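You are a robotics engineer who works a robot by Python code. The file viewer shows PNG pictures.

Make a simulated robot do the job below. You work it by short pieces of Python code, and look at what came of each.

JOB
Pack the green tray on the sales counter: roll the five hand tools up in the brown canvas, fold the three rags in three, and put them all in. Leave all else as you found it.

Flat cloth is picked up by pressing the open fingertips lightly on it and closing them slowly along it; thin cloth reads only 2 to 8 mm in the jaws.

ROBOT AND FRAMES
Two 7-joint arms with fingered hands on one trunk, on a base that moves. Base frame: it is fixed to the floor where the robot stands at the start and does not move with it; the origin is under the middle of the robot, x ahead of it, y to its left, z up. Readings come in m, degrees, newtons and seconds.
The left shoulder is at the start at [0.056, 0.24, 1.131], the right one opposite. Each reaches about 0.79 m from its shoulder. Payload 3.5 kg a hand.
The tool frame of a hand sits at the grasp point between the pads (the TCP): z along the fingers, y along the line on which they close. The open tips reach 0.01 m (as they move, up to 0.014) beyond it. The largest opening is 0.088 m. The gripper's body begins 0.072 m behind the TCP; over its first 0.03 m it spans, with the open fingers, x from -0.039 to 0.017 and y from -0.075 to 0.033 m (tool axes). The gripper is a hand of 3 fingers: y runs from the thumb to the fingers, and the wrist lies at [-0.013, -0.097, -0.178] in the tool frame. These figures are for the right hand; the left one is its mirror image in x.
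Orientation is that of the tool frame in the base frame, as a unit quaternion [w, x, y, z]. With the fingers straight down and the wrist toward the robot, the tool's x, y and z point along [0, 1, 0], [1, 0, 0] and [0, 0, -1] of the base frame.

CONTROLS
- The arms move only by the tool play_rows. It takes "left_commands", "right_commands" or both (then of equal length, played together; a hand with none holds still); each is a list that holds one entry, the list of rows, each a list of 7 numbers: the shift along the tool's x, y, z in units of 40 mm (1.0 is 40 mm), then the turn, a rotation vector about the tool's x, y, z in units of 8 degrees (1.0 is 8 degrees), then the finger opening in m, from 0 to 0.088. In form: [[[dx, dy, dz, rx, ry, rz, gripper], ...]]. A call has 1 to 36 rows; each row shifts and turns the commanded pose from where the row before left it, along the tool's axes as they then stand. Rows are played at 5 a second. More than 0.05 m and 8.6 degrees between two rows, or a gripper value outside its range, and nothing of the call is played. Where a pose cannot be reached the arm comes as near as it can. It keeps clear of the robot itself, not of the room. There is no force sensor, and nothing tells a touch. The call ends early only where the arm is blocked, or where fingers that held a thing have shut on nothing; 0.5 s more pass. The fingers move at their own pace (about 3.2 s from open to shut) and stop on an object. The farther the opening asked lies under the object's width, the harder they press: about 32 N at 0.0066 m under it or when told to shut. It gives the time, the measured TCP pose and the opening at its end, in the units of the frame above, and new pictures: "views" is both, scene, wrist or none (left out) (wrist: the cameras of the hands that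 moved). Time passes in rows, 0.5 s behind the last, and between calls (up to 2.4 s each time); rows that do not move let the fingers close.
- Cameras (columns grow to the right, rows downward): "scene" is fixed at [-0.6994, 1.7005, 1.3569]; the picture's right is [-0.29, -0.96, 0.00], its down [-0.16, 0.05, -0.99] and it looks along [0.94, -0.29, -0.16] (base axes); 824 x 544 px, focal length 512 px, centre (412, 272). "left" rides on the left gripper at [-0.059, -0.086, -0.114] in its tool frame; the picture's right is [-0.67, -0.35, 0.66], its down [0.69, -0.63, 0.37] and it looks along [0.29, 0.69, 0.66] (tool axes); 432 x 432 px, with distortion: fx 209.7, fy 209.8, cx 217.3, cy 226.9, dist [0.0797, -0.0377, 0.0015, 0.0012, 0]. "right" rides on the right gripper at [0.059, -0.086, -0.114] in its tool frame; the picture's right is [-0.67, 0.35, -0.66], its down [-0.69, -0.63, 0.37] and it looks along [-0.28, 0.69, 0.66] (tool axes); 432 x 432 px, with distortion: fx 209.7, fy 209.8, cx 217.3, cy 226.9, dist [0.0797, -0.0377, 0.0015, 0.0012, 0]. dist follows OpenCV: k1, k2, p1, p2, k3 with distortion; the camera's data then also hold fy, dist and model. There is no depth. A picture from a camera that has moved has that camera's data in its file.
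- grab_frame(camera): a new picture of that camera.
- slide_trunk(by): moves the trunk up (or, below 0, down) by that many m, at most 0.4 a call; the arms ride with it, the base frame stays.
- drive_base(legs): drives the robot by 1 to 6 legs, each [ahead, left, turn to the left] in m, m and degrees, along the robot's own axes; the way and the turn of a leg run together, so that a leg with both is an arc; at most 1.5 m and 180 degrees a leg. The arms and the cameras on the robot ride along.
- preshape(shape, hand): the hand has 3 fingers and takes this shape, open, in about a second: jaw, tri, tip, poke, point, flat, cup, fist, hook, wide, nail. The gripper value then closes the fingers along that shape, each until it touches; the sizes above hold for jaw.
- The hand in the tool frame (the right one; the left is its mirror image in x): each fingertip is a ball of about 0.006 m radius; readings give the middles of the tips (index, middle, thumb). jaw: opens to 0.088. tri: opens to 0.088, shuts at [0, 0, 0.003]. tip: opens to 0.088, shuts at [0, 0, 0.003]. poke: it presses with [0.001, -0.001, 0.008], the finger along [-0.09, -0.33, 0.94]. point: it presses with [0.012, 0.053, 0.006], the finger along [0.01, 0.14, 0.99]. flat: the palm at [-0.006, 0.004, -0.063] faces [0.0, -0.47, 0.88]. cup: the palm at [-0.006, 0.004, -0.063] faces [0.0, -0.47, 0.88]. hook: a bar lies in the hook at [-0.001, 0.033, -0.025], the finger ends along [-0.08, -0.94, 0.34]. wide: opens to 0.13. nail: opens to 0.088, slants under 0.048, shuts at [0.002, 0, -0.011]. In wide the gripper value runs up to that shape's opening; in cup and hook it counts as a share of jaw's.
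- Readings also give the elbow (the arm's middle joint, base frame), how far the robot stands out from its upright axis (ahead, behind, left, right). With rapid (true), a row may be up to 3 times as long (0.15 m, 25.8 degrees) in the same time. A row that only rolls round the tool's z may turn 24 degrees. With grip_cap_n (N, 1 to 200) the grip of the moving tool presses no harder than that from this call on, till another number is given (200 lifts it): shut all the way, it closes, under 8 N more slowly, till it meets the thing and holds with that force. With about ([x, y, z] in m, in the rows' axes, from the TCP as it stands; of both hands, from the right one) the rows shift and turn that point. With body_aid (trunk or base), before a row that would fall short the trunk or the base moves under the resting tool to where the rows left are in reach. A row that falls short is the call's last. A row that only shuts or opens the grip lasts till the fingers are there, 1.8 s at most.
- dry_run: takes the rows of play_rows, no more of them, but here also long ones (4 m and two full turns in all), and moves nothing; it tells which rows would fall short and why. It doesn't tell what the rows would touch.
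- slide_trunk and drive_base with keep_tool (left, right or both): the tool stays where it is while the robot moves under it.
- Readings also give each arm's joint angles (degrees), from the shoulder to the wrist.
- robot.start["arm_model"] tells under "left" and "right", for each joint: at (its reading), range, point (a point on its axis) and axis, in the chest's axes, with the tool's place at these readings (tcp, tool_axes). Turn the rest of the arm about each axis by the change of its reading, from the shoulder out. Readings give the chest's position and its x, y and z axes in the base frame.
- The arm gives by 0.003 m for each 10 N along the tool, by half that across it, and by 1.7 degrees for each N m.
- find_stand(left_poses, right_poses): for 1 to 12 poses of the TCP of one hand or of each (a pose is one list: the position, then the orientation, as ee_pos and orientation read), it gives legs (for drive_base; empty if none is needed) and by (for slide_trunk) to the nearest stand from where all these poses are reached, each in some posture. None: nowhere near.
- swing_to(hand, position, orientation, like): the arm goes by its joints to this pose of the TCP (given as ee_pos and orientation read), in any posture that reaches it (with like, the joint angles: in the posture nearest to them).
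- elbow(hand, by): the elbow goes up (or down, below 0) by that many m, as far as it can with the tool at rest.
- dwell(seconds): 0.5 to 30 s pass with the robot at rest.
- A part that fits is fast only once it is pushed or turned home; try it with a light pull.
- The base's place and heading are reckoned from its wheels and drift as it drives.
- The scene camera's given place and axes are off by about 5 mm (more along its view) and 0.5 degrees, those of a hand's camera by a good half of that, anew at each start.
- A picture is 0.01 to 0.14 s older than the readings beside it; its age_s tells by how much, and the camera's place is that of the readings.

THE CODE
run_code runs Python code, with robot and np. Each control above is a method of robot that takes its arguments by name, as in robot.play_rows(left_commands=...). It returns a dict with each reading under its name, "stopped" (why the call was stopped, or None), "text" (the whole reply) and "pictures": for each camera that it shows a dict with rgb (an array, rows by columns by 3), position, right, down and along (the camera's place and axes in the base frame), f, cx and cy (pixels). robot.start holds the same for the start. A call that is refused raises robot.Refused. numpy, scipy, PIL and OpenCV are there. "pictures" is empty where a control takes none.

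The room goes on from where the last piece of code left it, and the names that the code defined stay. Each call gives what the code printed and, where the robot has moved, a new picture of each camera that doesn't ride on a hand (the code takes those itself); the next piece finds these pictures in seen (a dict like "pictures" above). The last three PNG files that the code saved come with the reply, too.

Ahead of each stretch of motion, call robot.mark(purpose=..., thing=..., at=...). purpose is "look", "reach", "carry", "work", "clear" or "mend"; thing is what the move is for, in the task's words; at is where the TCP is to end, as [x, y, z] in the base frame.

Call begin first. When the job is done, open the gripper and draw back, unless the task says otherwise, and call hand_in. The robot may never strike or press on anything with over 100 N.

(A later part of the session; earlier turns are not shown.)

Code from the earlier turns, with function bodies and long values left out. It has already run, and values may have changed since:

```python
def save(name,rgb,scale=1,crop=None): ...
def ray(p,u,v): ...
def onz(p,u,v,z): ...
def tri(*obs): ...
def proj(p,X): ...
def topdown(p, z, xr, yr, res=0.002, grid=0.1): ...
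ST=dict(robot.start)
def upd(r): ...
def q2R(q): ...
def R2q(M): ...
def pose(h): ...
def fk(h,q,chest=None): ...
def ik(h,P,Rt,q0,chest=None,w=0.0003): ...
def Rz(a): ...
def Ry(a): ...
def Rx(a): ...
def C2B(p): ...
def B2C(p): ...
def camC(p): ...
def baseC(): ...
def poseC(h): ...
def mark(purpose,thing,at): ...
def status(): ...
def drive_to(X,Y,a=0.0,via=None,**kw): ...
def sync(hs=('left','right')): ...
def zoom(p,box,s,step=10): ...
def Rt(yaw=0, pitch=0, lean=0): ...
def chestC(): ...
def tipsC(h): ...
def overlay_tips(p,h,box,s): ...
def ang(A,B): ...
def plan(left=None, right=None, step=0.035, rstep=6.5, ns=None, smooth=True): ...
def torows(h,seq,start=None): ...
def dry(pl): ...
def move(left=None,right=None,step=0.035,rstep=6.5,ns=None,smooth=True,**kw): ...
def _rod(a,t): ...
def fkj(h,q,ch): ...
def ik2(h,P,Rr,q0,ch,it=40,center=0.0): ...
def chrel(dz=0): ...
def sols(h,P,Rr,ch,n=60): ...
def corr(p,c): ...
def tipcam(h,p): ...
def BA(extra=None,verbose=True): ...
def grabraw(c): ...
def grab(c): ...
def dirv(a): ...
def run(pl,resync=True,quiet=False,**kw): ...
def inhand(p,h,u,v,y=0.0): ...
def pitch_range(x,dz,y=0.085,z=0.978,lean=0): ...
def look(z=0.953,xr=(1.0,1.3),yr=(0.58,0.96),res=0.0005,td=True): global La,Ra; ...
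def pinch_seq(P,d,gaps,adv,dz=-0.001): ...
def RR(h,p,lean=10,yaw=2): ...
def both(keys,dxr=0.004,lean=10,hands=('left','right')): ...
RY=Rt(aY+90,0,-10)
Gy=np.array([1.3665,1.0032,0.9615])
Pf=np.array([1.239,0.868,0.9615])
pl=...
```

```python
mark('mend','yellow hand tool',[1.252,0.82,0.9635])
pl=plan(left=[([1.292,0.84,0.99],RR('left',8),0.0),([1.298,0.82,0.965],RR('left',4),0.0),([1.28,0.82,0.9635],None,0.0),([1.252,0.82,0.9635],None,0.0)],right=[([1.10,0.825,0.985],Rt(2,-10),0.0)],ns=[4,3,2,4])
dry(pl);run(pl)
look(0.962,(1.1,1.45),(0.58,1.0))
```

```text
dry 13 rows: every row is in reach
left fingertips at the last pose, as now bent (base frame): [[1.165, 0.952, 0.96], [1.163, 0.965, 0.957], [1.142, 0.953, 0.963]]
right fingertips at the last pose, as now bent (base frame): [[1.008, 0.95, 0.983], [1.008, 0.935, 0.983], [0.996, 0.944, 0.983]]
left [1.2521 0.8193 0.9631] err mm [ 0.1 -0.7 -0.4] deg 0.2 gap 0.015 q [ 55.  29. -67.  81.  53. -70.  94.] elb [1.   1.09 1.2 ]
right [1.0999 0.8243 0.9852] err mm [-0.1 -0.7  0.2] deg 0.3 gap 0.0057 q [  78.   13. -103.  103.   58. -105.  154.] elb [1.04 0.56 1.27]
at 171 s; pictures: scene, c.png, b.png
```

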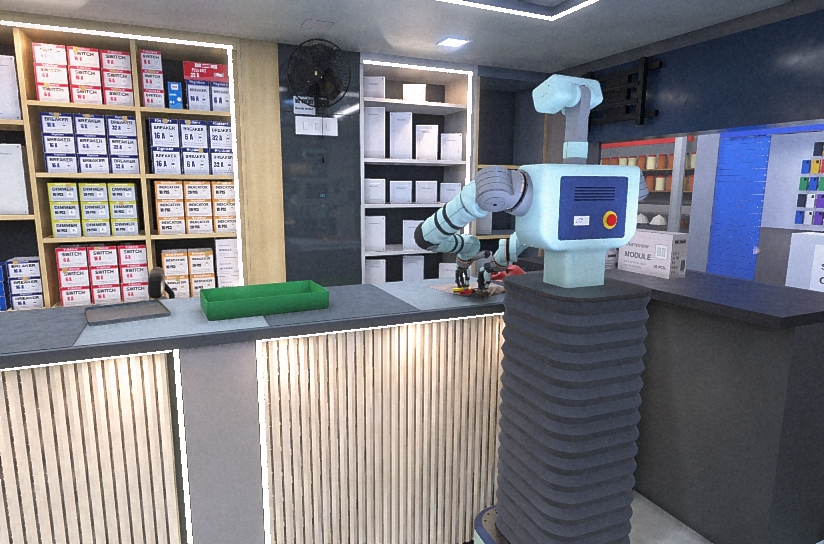

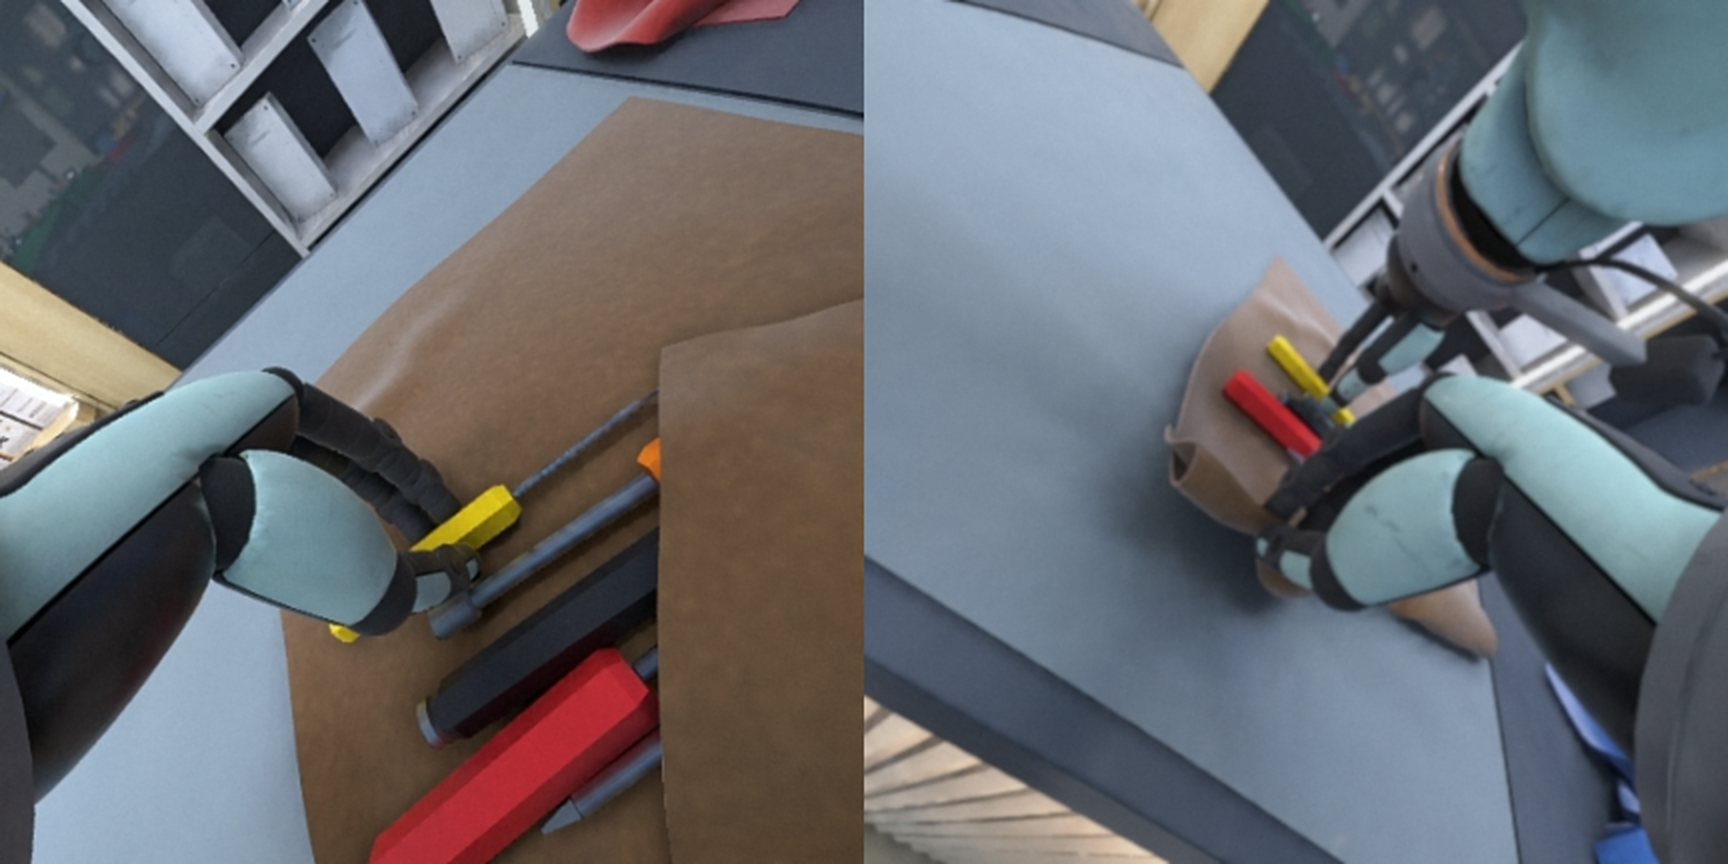

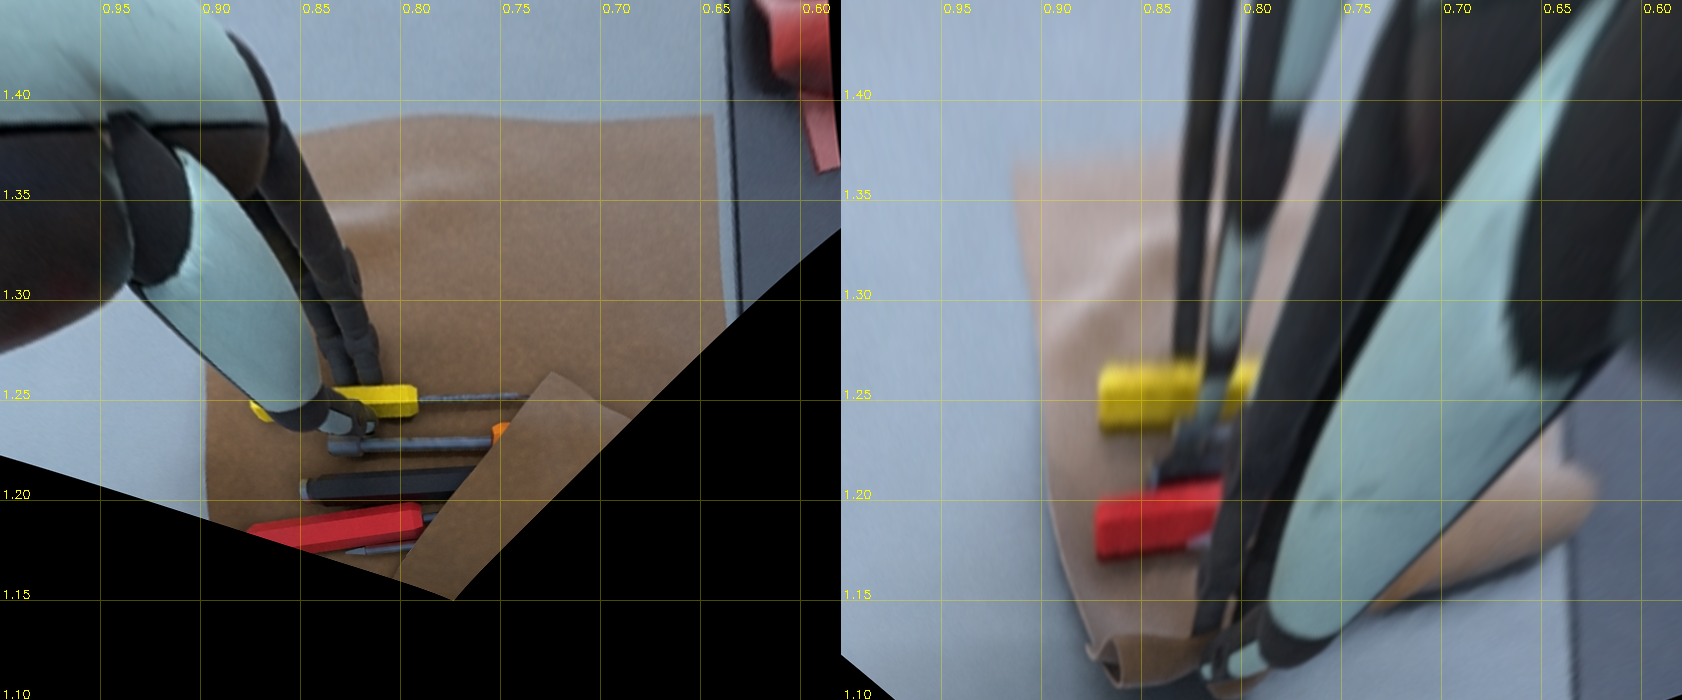

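```python
mark('mend','yellow hand tool',[1.26,0.93,1.05])
move(left=[(None,None,0.024)],ns=[1],quiet=True)
move(left=[([1.25,0.82,0.973],RR('left',26),0.024),([1.241,0.82,0.973],None,0.024),([1.248,0.825,1.0],RR('left',24),0.024),([1.29,0.95,1.05],RR('left',15),0.032)],ns=[4,2,2,5])
look(0.962,(1.1,1.45),(0.58,1.0))
```

```text
left [1.2901 0.9495 1.0498] err mm [ 0.1 -0.5 -0.2] deg 0.3 gap 0.0306 q [ 61.  44. -58.  76.  86. -78.  70.] elb [1.   1.15 1.26]
at 176 s; pictures: scene, c.png, b.png
```

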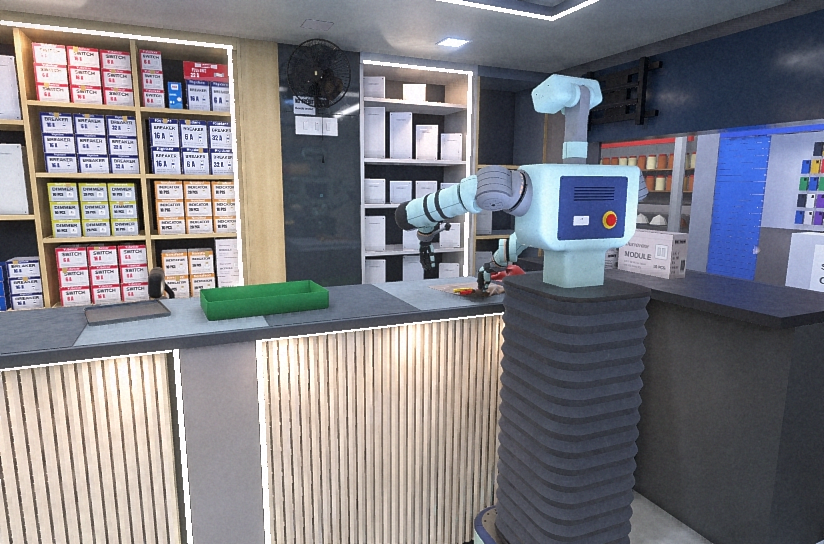

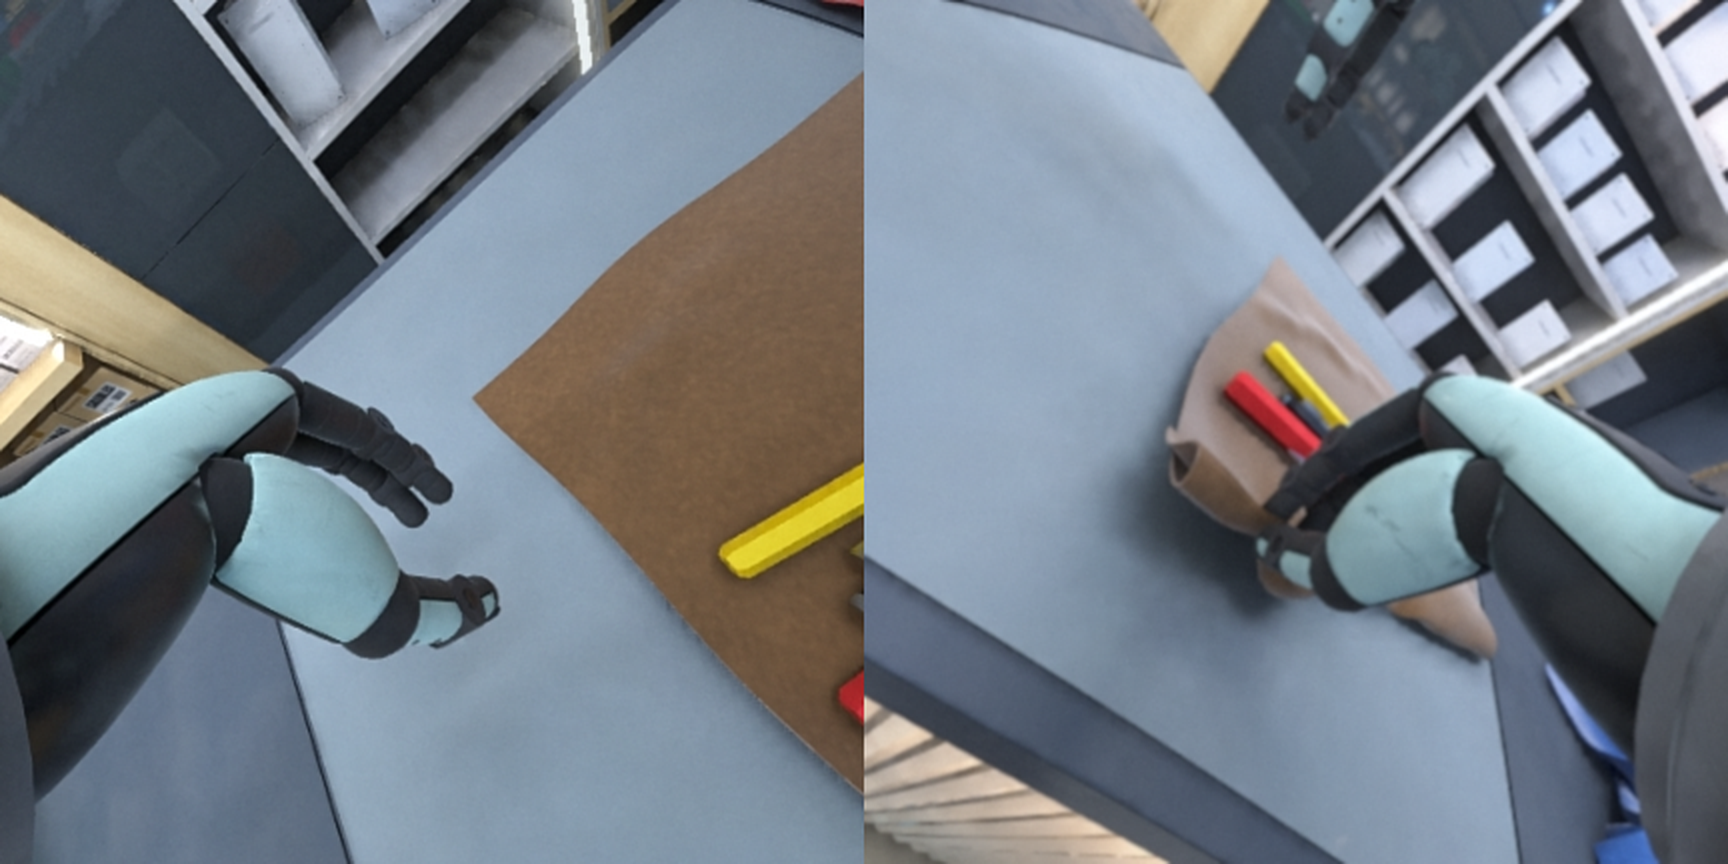

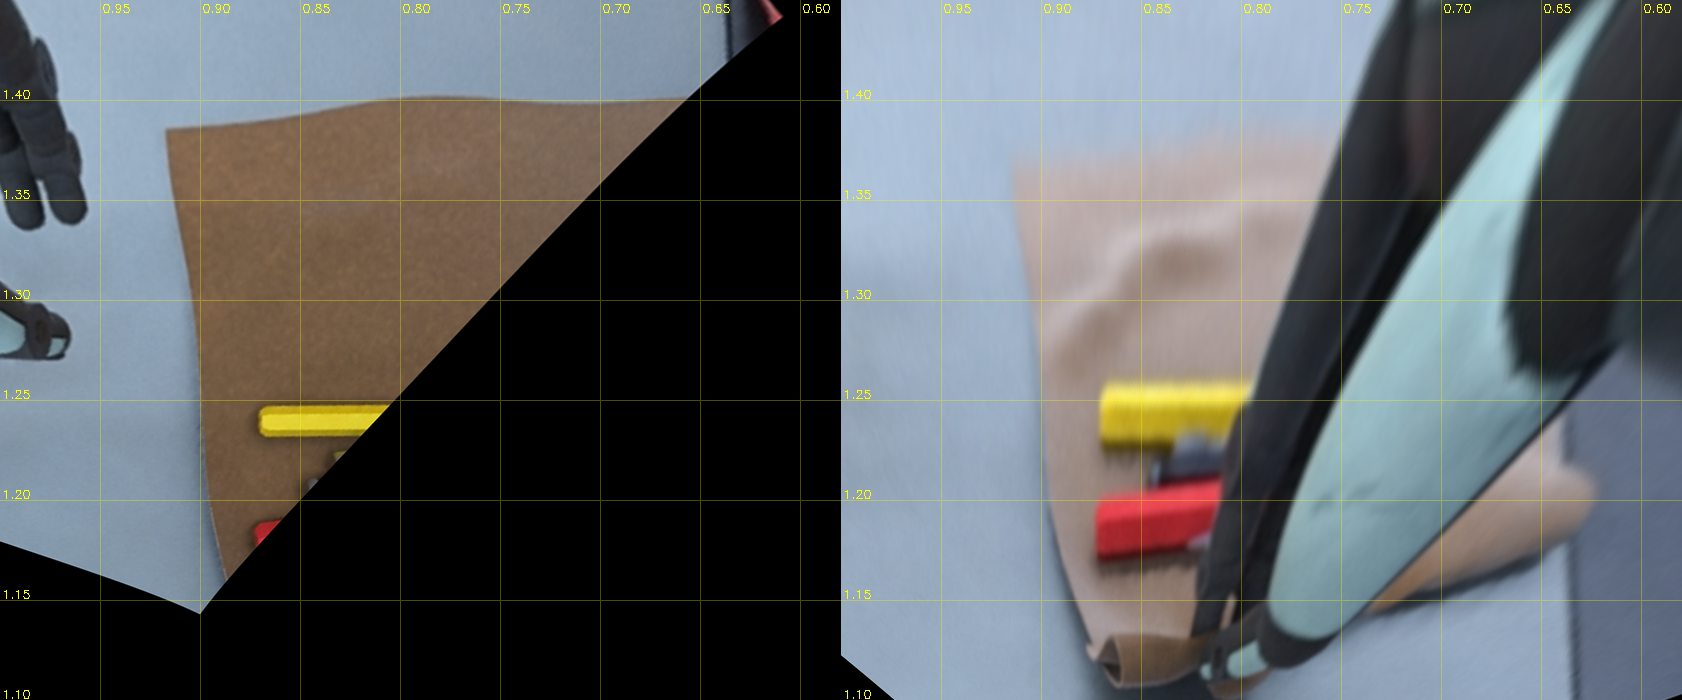

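```python
mark('work','brown canvas',[1.243,0.867,0.982])
move(right=[([1.13,0.845,1.015],Rt(2,-4),0.0),([1.175,0.862,1.028],Rt(2,4),0.0),([1.22,0.868,1.008],Rt(2,10),0.0),([1.245,0.869,0.983],Rt(2,12),0.0)],ns=[3,3,3,3])
mark('clear','brown canvas',[1.27,0.68,1.05])
move(right=[(None,None,0.028)],ns=[1],quiet=True)
move(right=[([1.243,0.868,1.005],Rt(2,10),0.032),([1.25,0.78,1.05],RR('right',12,5),0.032),([1.27,0.675,1.05],RR('right',12,5),0.032)],left=[None,None,([1.27,0.875,1.05],RR('left',12,5),0.032)],ns=[2,4,4])
look(0.962,(1.1,1.45),(0.58,1.0))
```

```text
right [1.2459 0.8689 0.9827] err mm [ 0.9 -0.1 -0.3] deg 0.3 gap 0.0057 q [ 78.  -2. -85.  42.  80. -71.  87.] elb [1.02 0.63 1.27]
left [1.27   0.8745 1.0498] err mm [-0.  -0.5 -0.2] deg 0.1 gap 0.0306 q [ 64.  38. -63.  82.  78. -84.  86.] elb [1.02 1.11 1.26]
right [1.2706 0.6744 1.0495] err mm [ 0.6 -0.6 -0.5] deg 0.3 gap 0.0312 q [ 76.  39. -81.  80.  84. -70.  84.] elb [1.03 0.43 1.31]
at 183 s; pictures: scene, c.png, b.png
```

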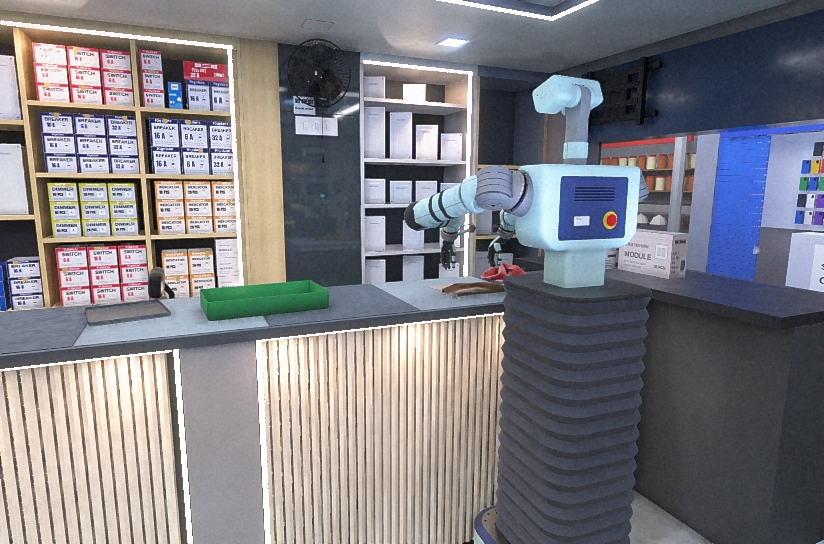

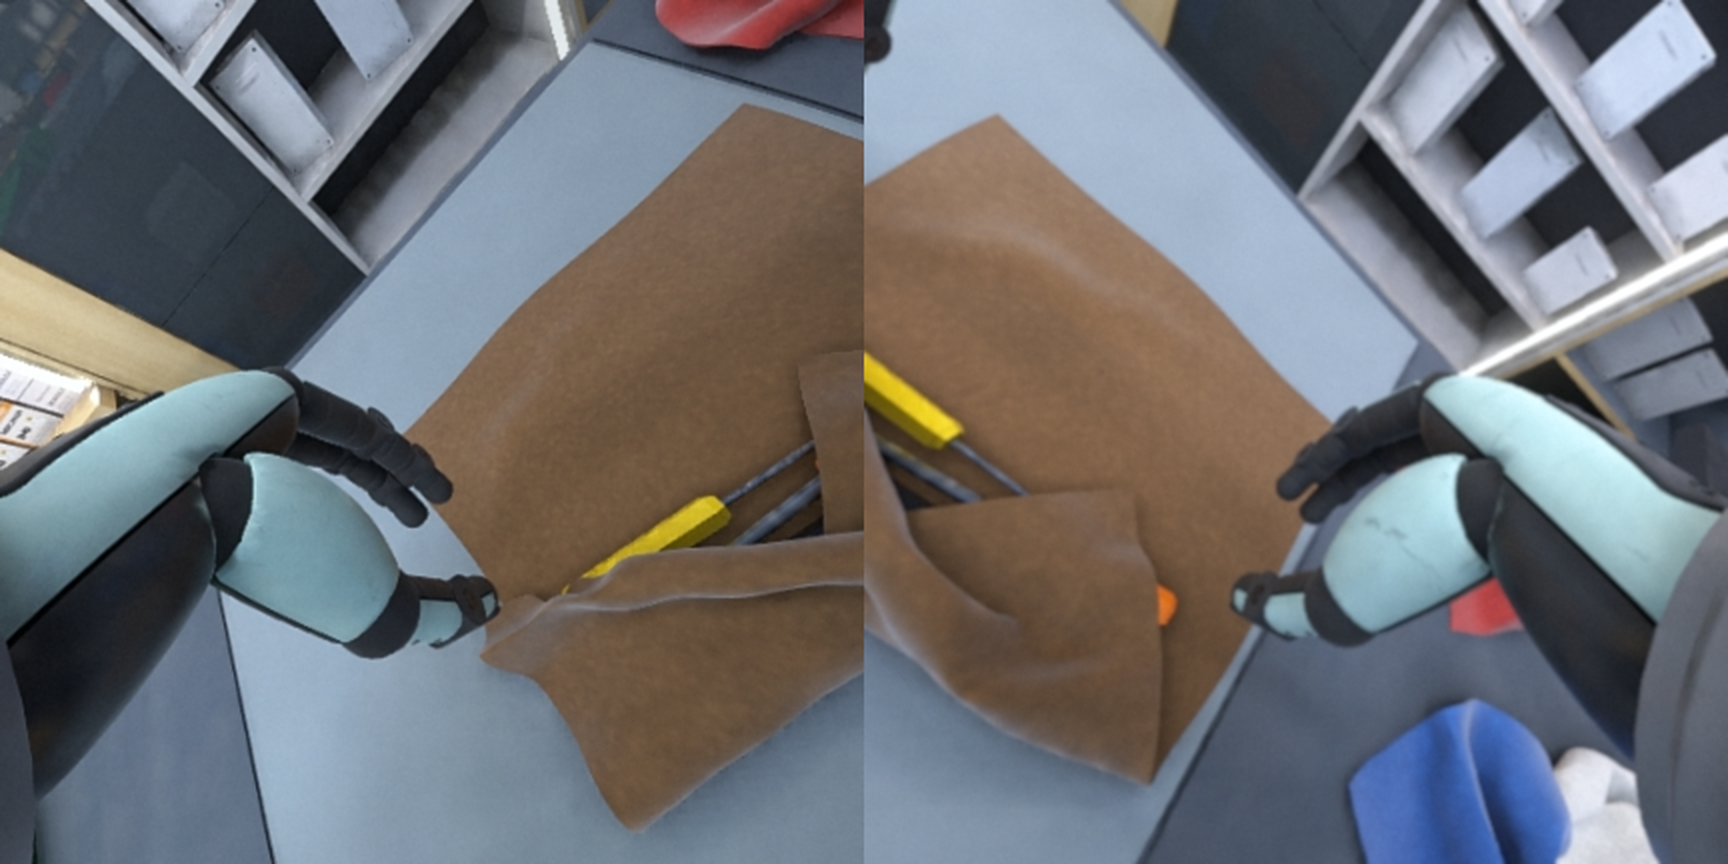

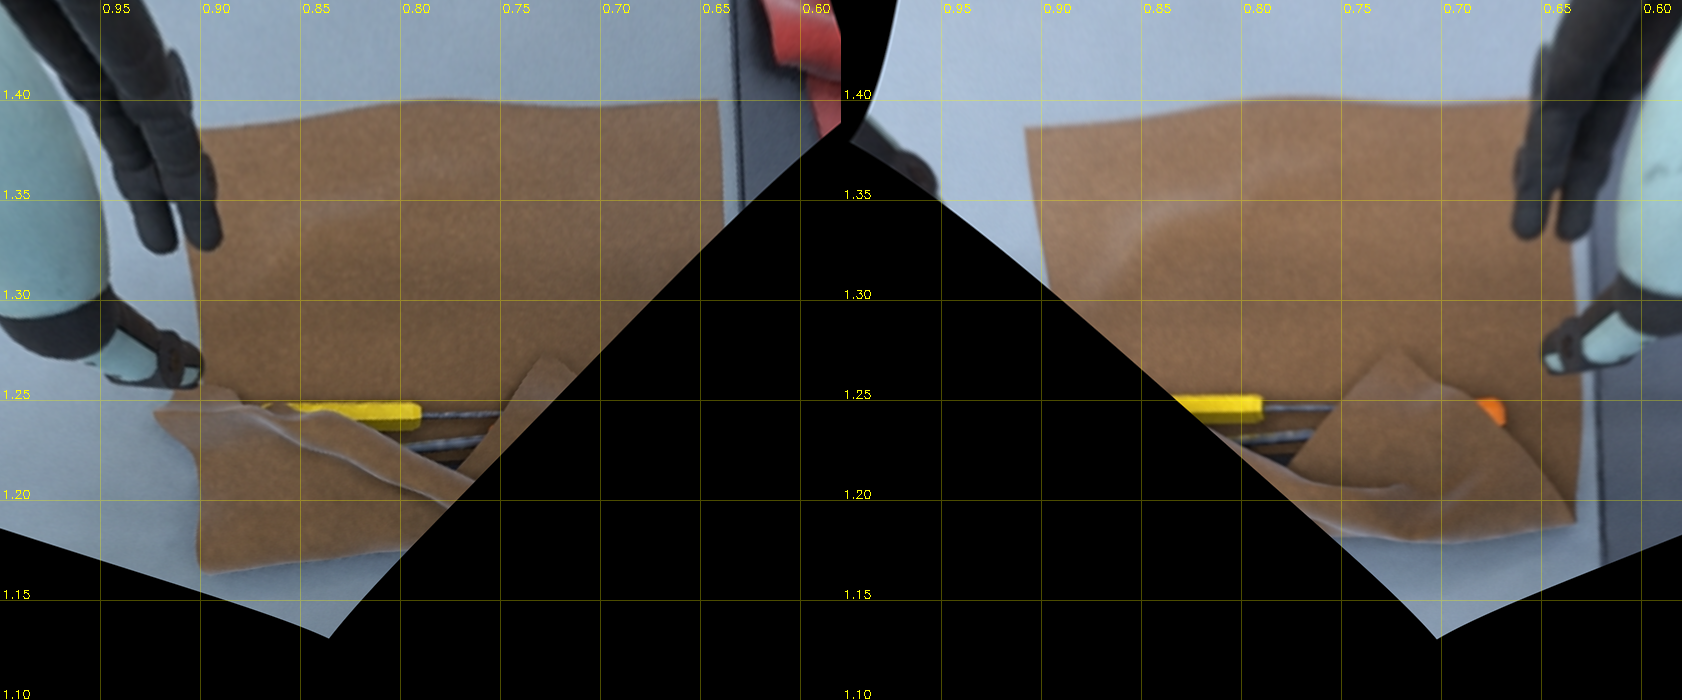

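```python
Pc=np.array([1.240,0.722,0.9785]);Ppin=np.array([1.233,0.89,0.9615])
mark('mend','brown canvas',Pc)
pl=plan(right=[(Pc+[0,-0.005,0.035],Rt(80),0.03),(Pc+[0,0,0.012],Rt(90),0.03),(Pc,None,0.03)],left=[(Ppin+[0,0,0.04],RR('left',3,8),0.014),(Ppin+[0,0,0.014],RR('left',0,8),0.014),(Ppin+[0,0,0.001],None,0.014)],ns=[11,2,3])
dry(pl);run(pl)
print(tipsC('right'))
look(0.97,(1.1,1.45),(0.58,1.0))
```

```text
dry 16 rows: every row is in reach
left fingertips at the last pose, as now bent (base frame): [[1.147, 1.021, 0.959], [1.145, 1.035, 0.958], [1.103, 1.019, 0.96]]
right fingertips at the last pose, as now bent (base frame): [[1.144, 0.878, 0.975], [1.158, 0.879, 0.974], [1.154, 0.834, 0.975]]
left [1.2322 0.8904 0.9626] err mm [-0.8  0.4  0.1] deg 0.1 gap 0.0141 q [ 48.  41. -65.  93.  47. -70.  95.] elb [0.97 1.15 1.2 ]
right [1.24   0.7225 0.9791] err mm [0.  0.5 0.6] deg 0.3 gap 0.0303 q [ 61.  26. -63.  56. 120. -68. -45.] elb [1.02 0.47 1.23]
[[1.2343 0.7435 0.9758]
 [1.2492 0.7438 0.9751]
 [1.2397 0.7009 0.9762]]
at 187 s; pictures: scene, c.png, b.png
```

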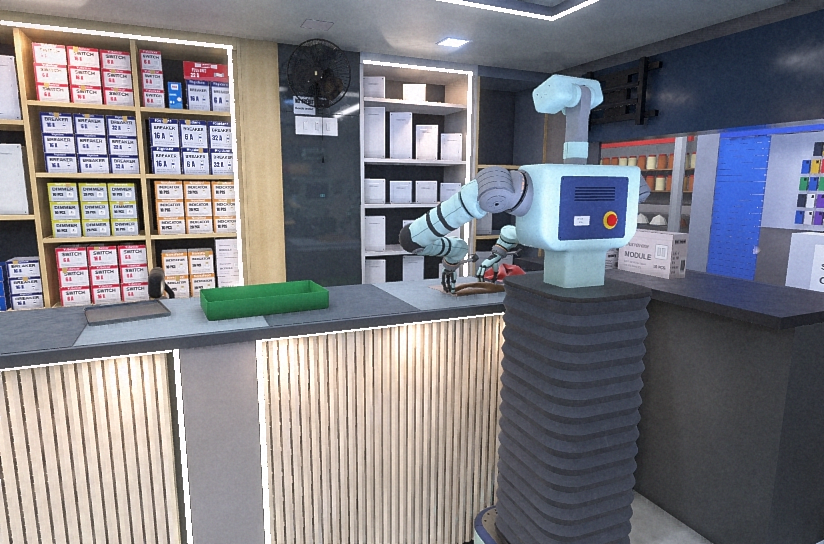

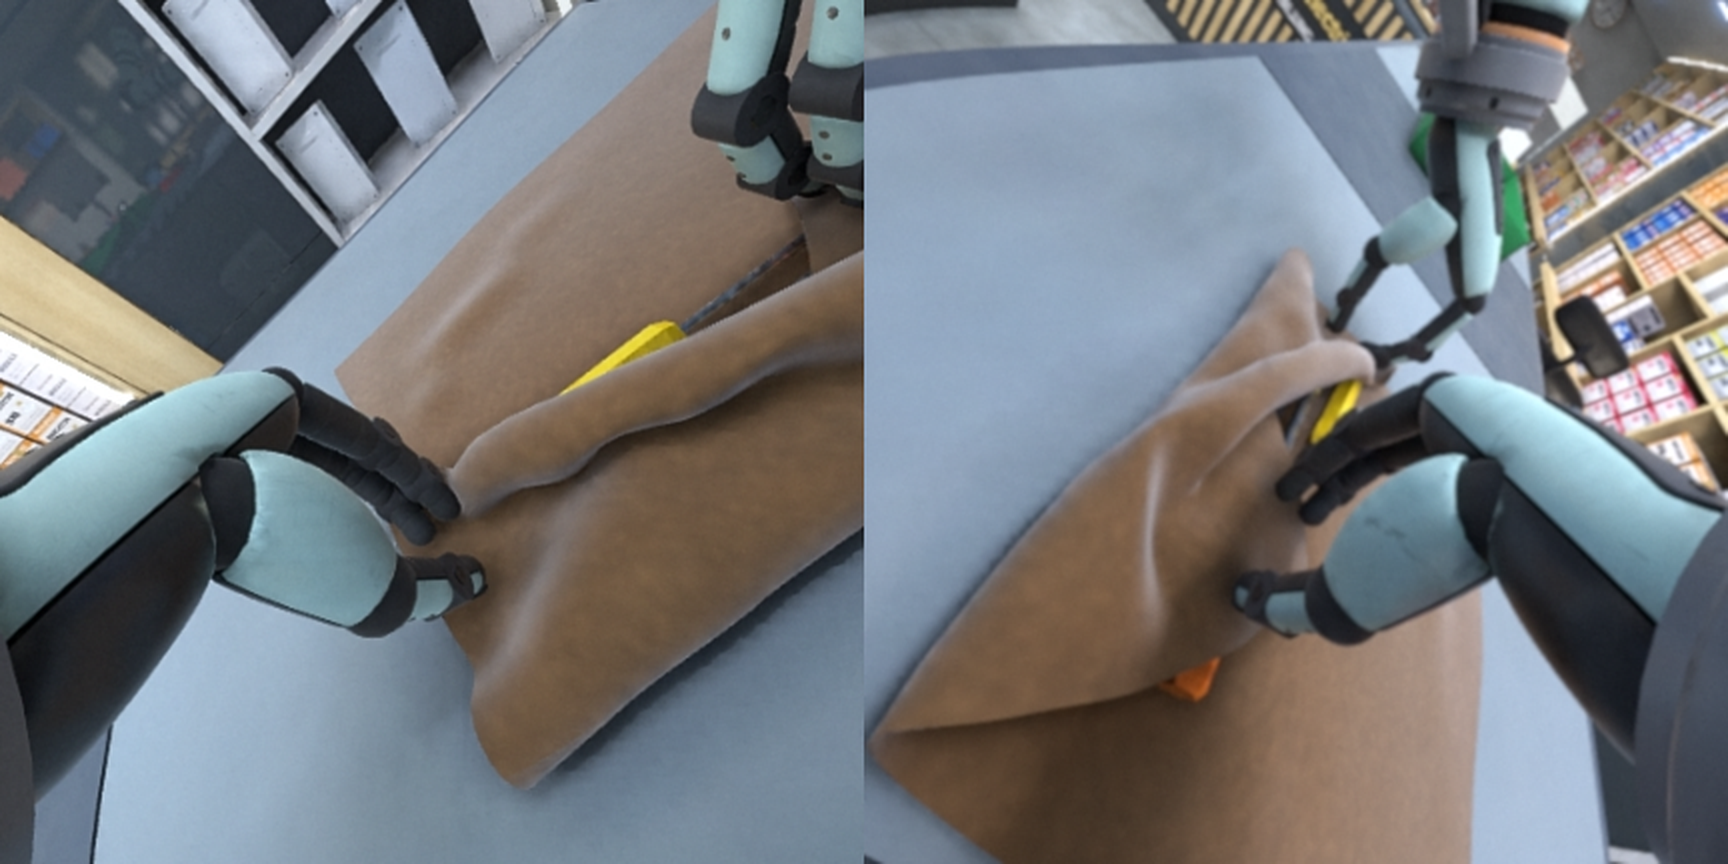

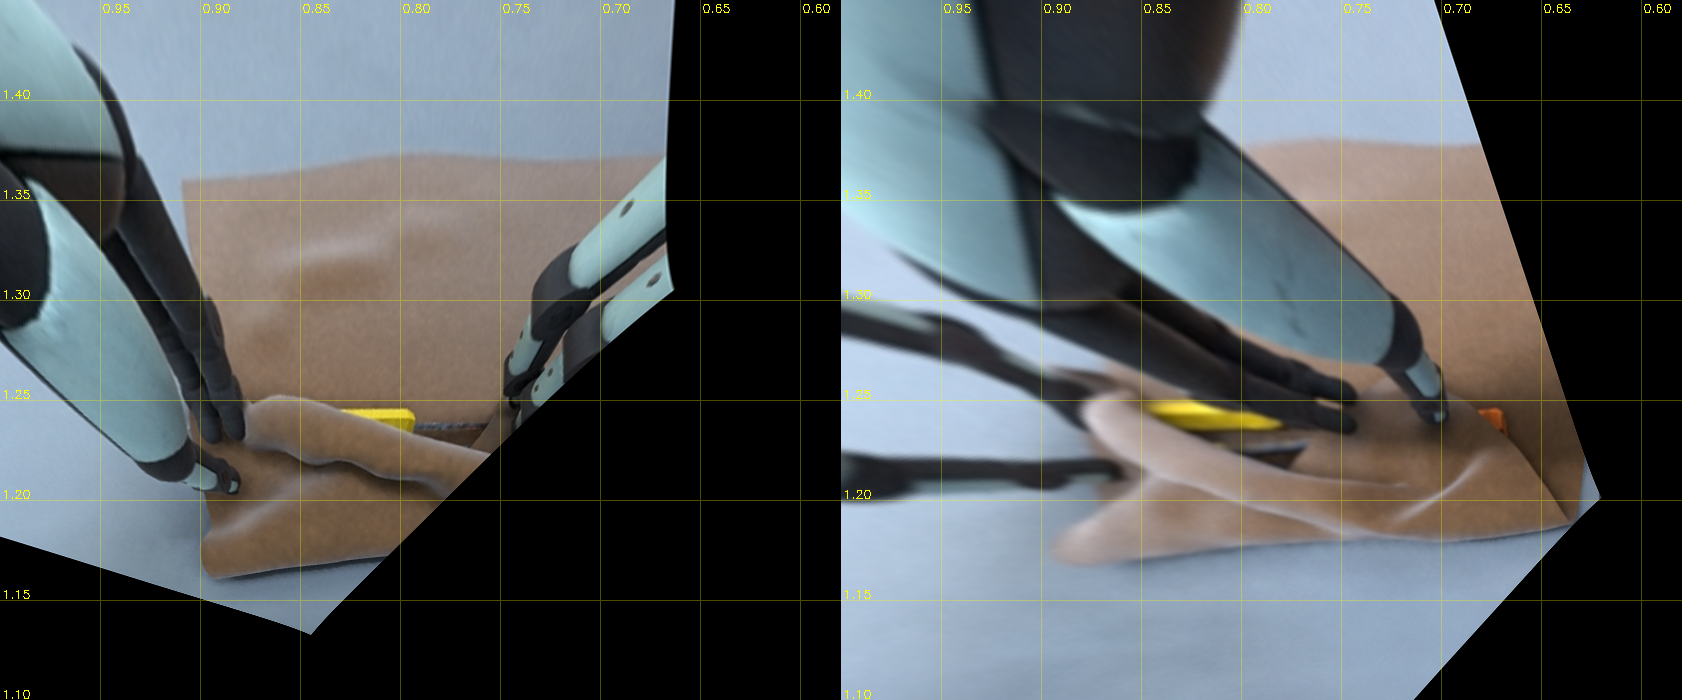

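```python
move(right=[(Pc+[0,0,-0.0015],None,0.03)]+[(None,None,g) for g in(0.025,0.02,0.014)]+[(None,None,0.0),None],left=[(Ppin+[0,0,-0.001],None,0.014)],ns=[1,1,1,1,2,2],grip_cap_n=20)
print(ST['right_fingertips'])
if ST['right_finger_gap']>0.001:
    move(right=[(Pc+[0.002,-0.012,0.014],Rt(84),0.0),([1.245,0.685,0.994],Rt(65),0.0)],ns=[2,4])
look(0.97,(1.1,1.45),(0.58,1.0))
```

```text
left [1.232  0.8904 0.9621] err mm [-1.   0.4  1.6] deg 0.1 gap 0.015 q [ 48.  40. -65.  93.  47. -70.  95.] elb [0.97 1.15 1.2 ]
right [1.2395 0.7226 0.9781] err mm [-0.5  0.6  1.1] deg 0.2 gap 0.0 q [ 61.  26. -63.  55. 120. -68. -45.] elb [1.02 0.47 1.22]
[[0.0052, -0.0001, 0.0032], [-0.0103, 0.0, 0.0032], [-0.0015, 0.0014, 0.0026]]
at 191 s; pictures: scene, c.png, b.png
```

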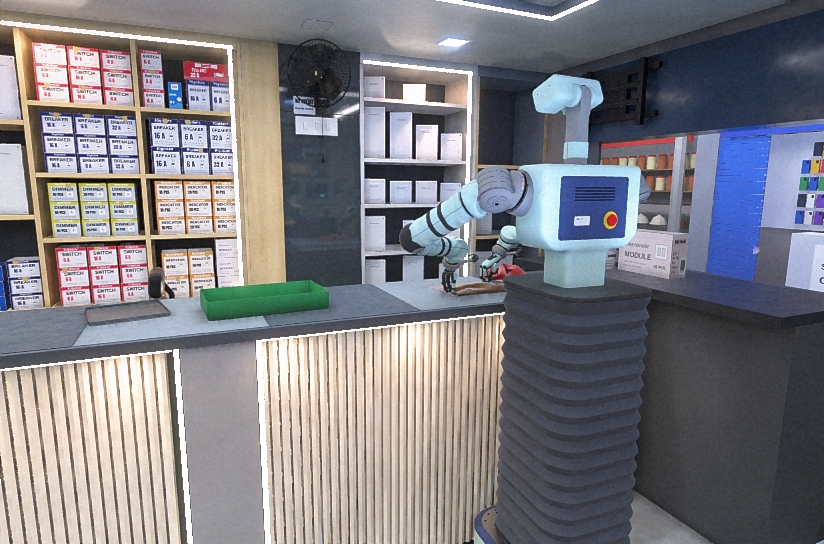

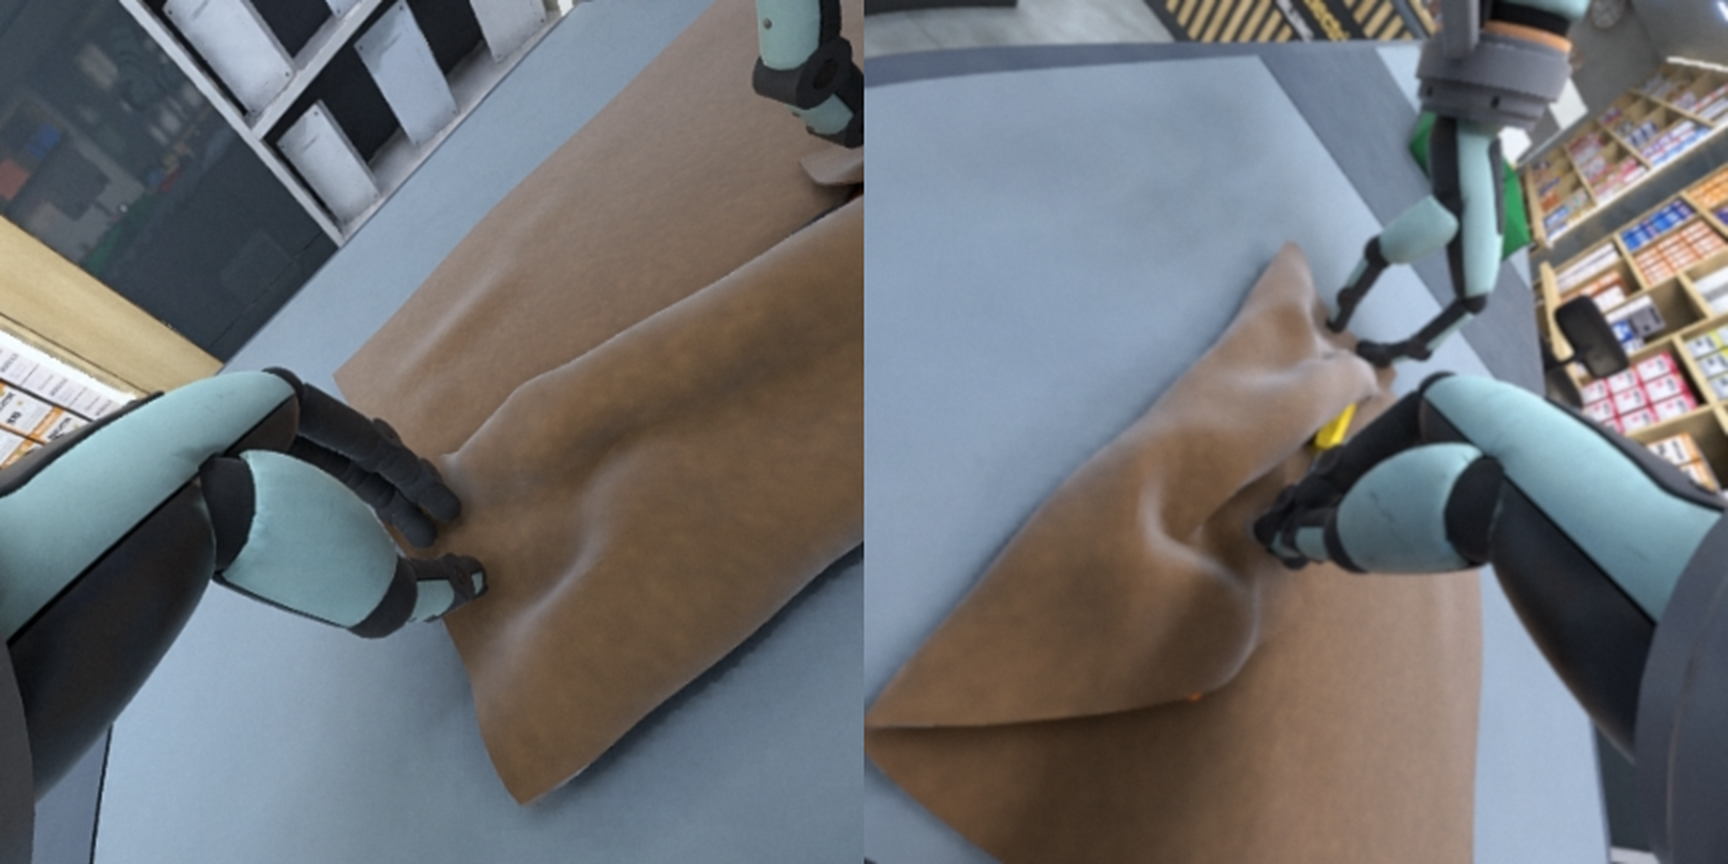

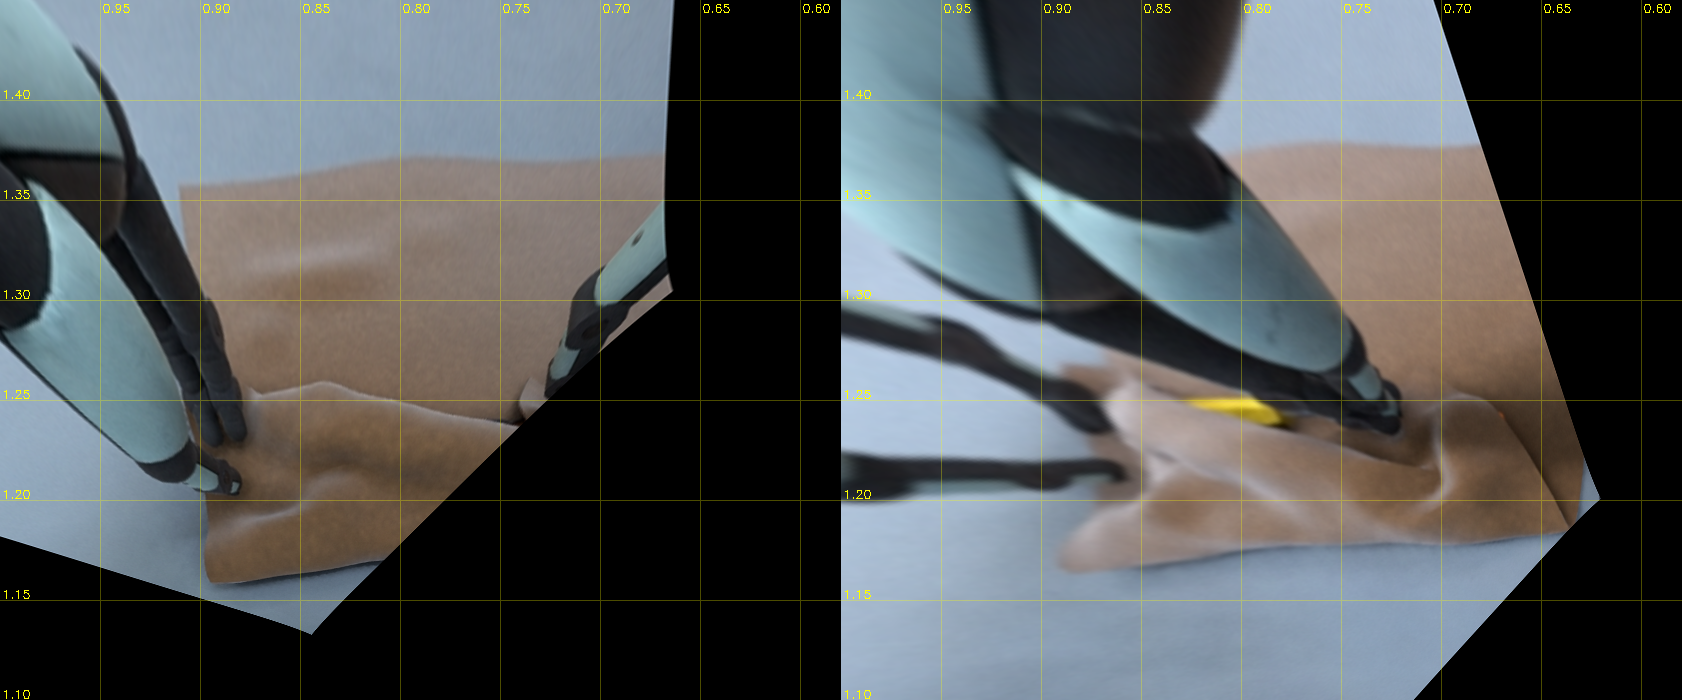

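```python
mark('mend','brown canvas',[1.24,0.672,0.977])
move(right=[([1.241,0.673,0.9773],Rt(80),0.0)],ns=[7])
look(0.97,(1.1,1.45),(0.58,1.0))
```

```text
right [1.2401 0.6738 0.9782] err mm [-0.9  0.8  0.9] deg 0.3 gap 0.0 q [ 58.  35. -65.  65. 116. -61. -38.] elb [1.   0.42 1.23]
at 193 s; pictures: scene, c.png, b.png
```

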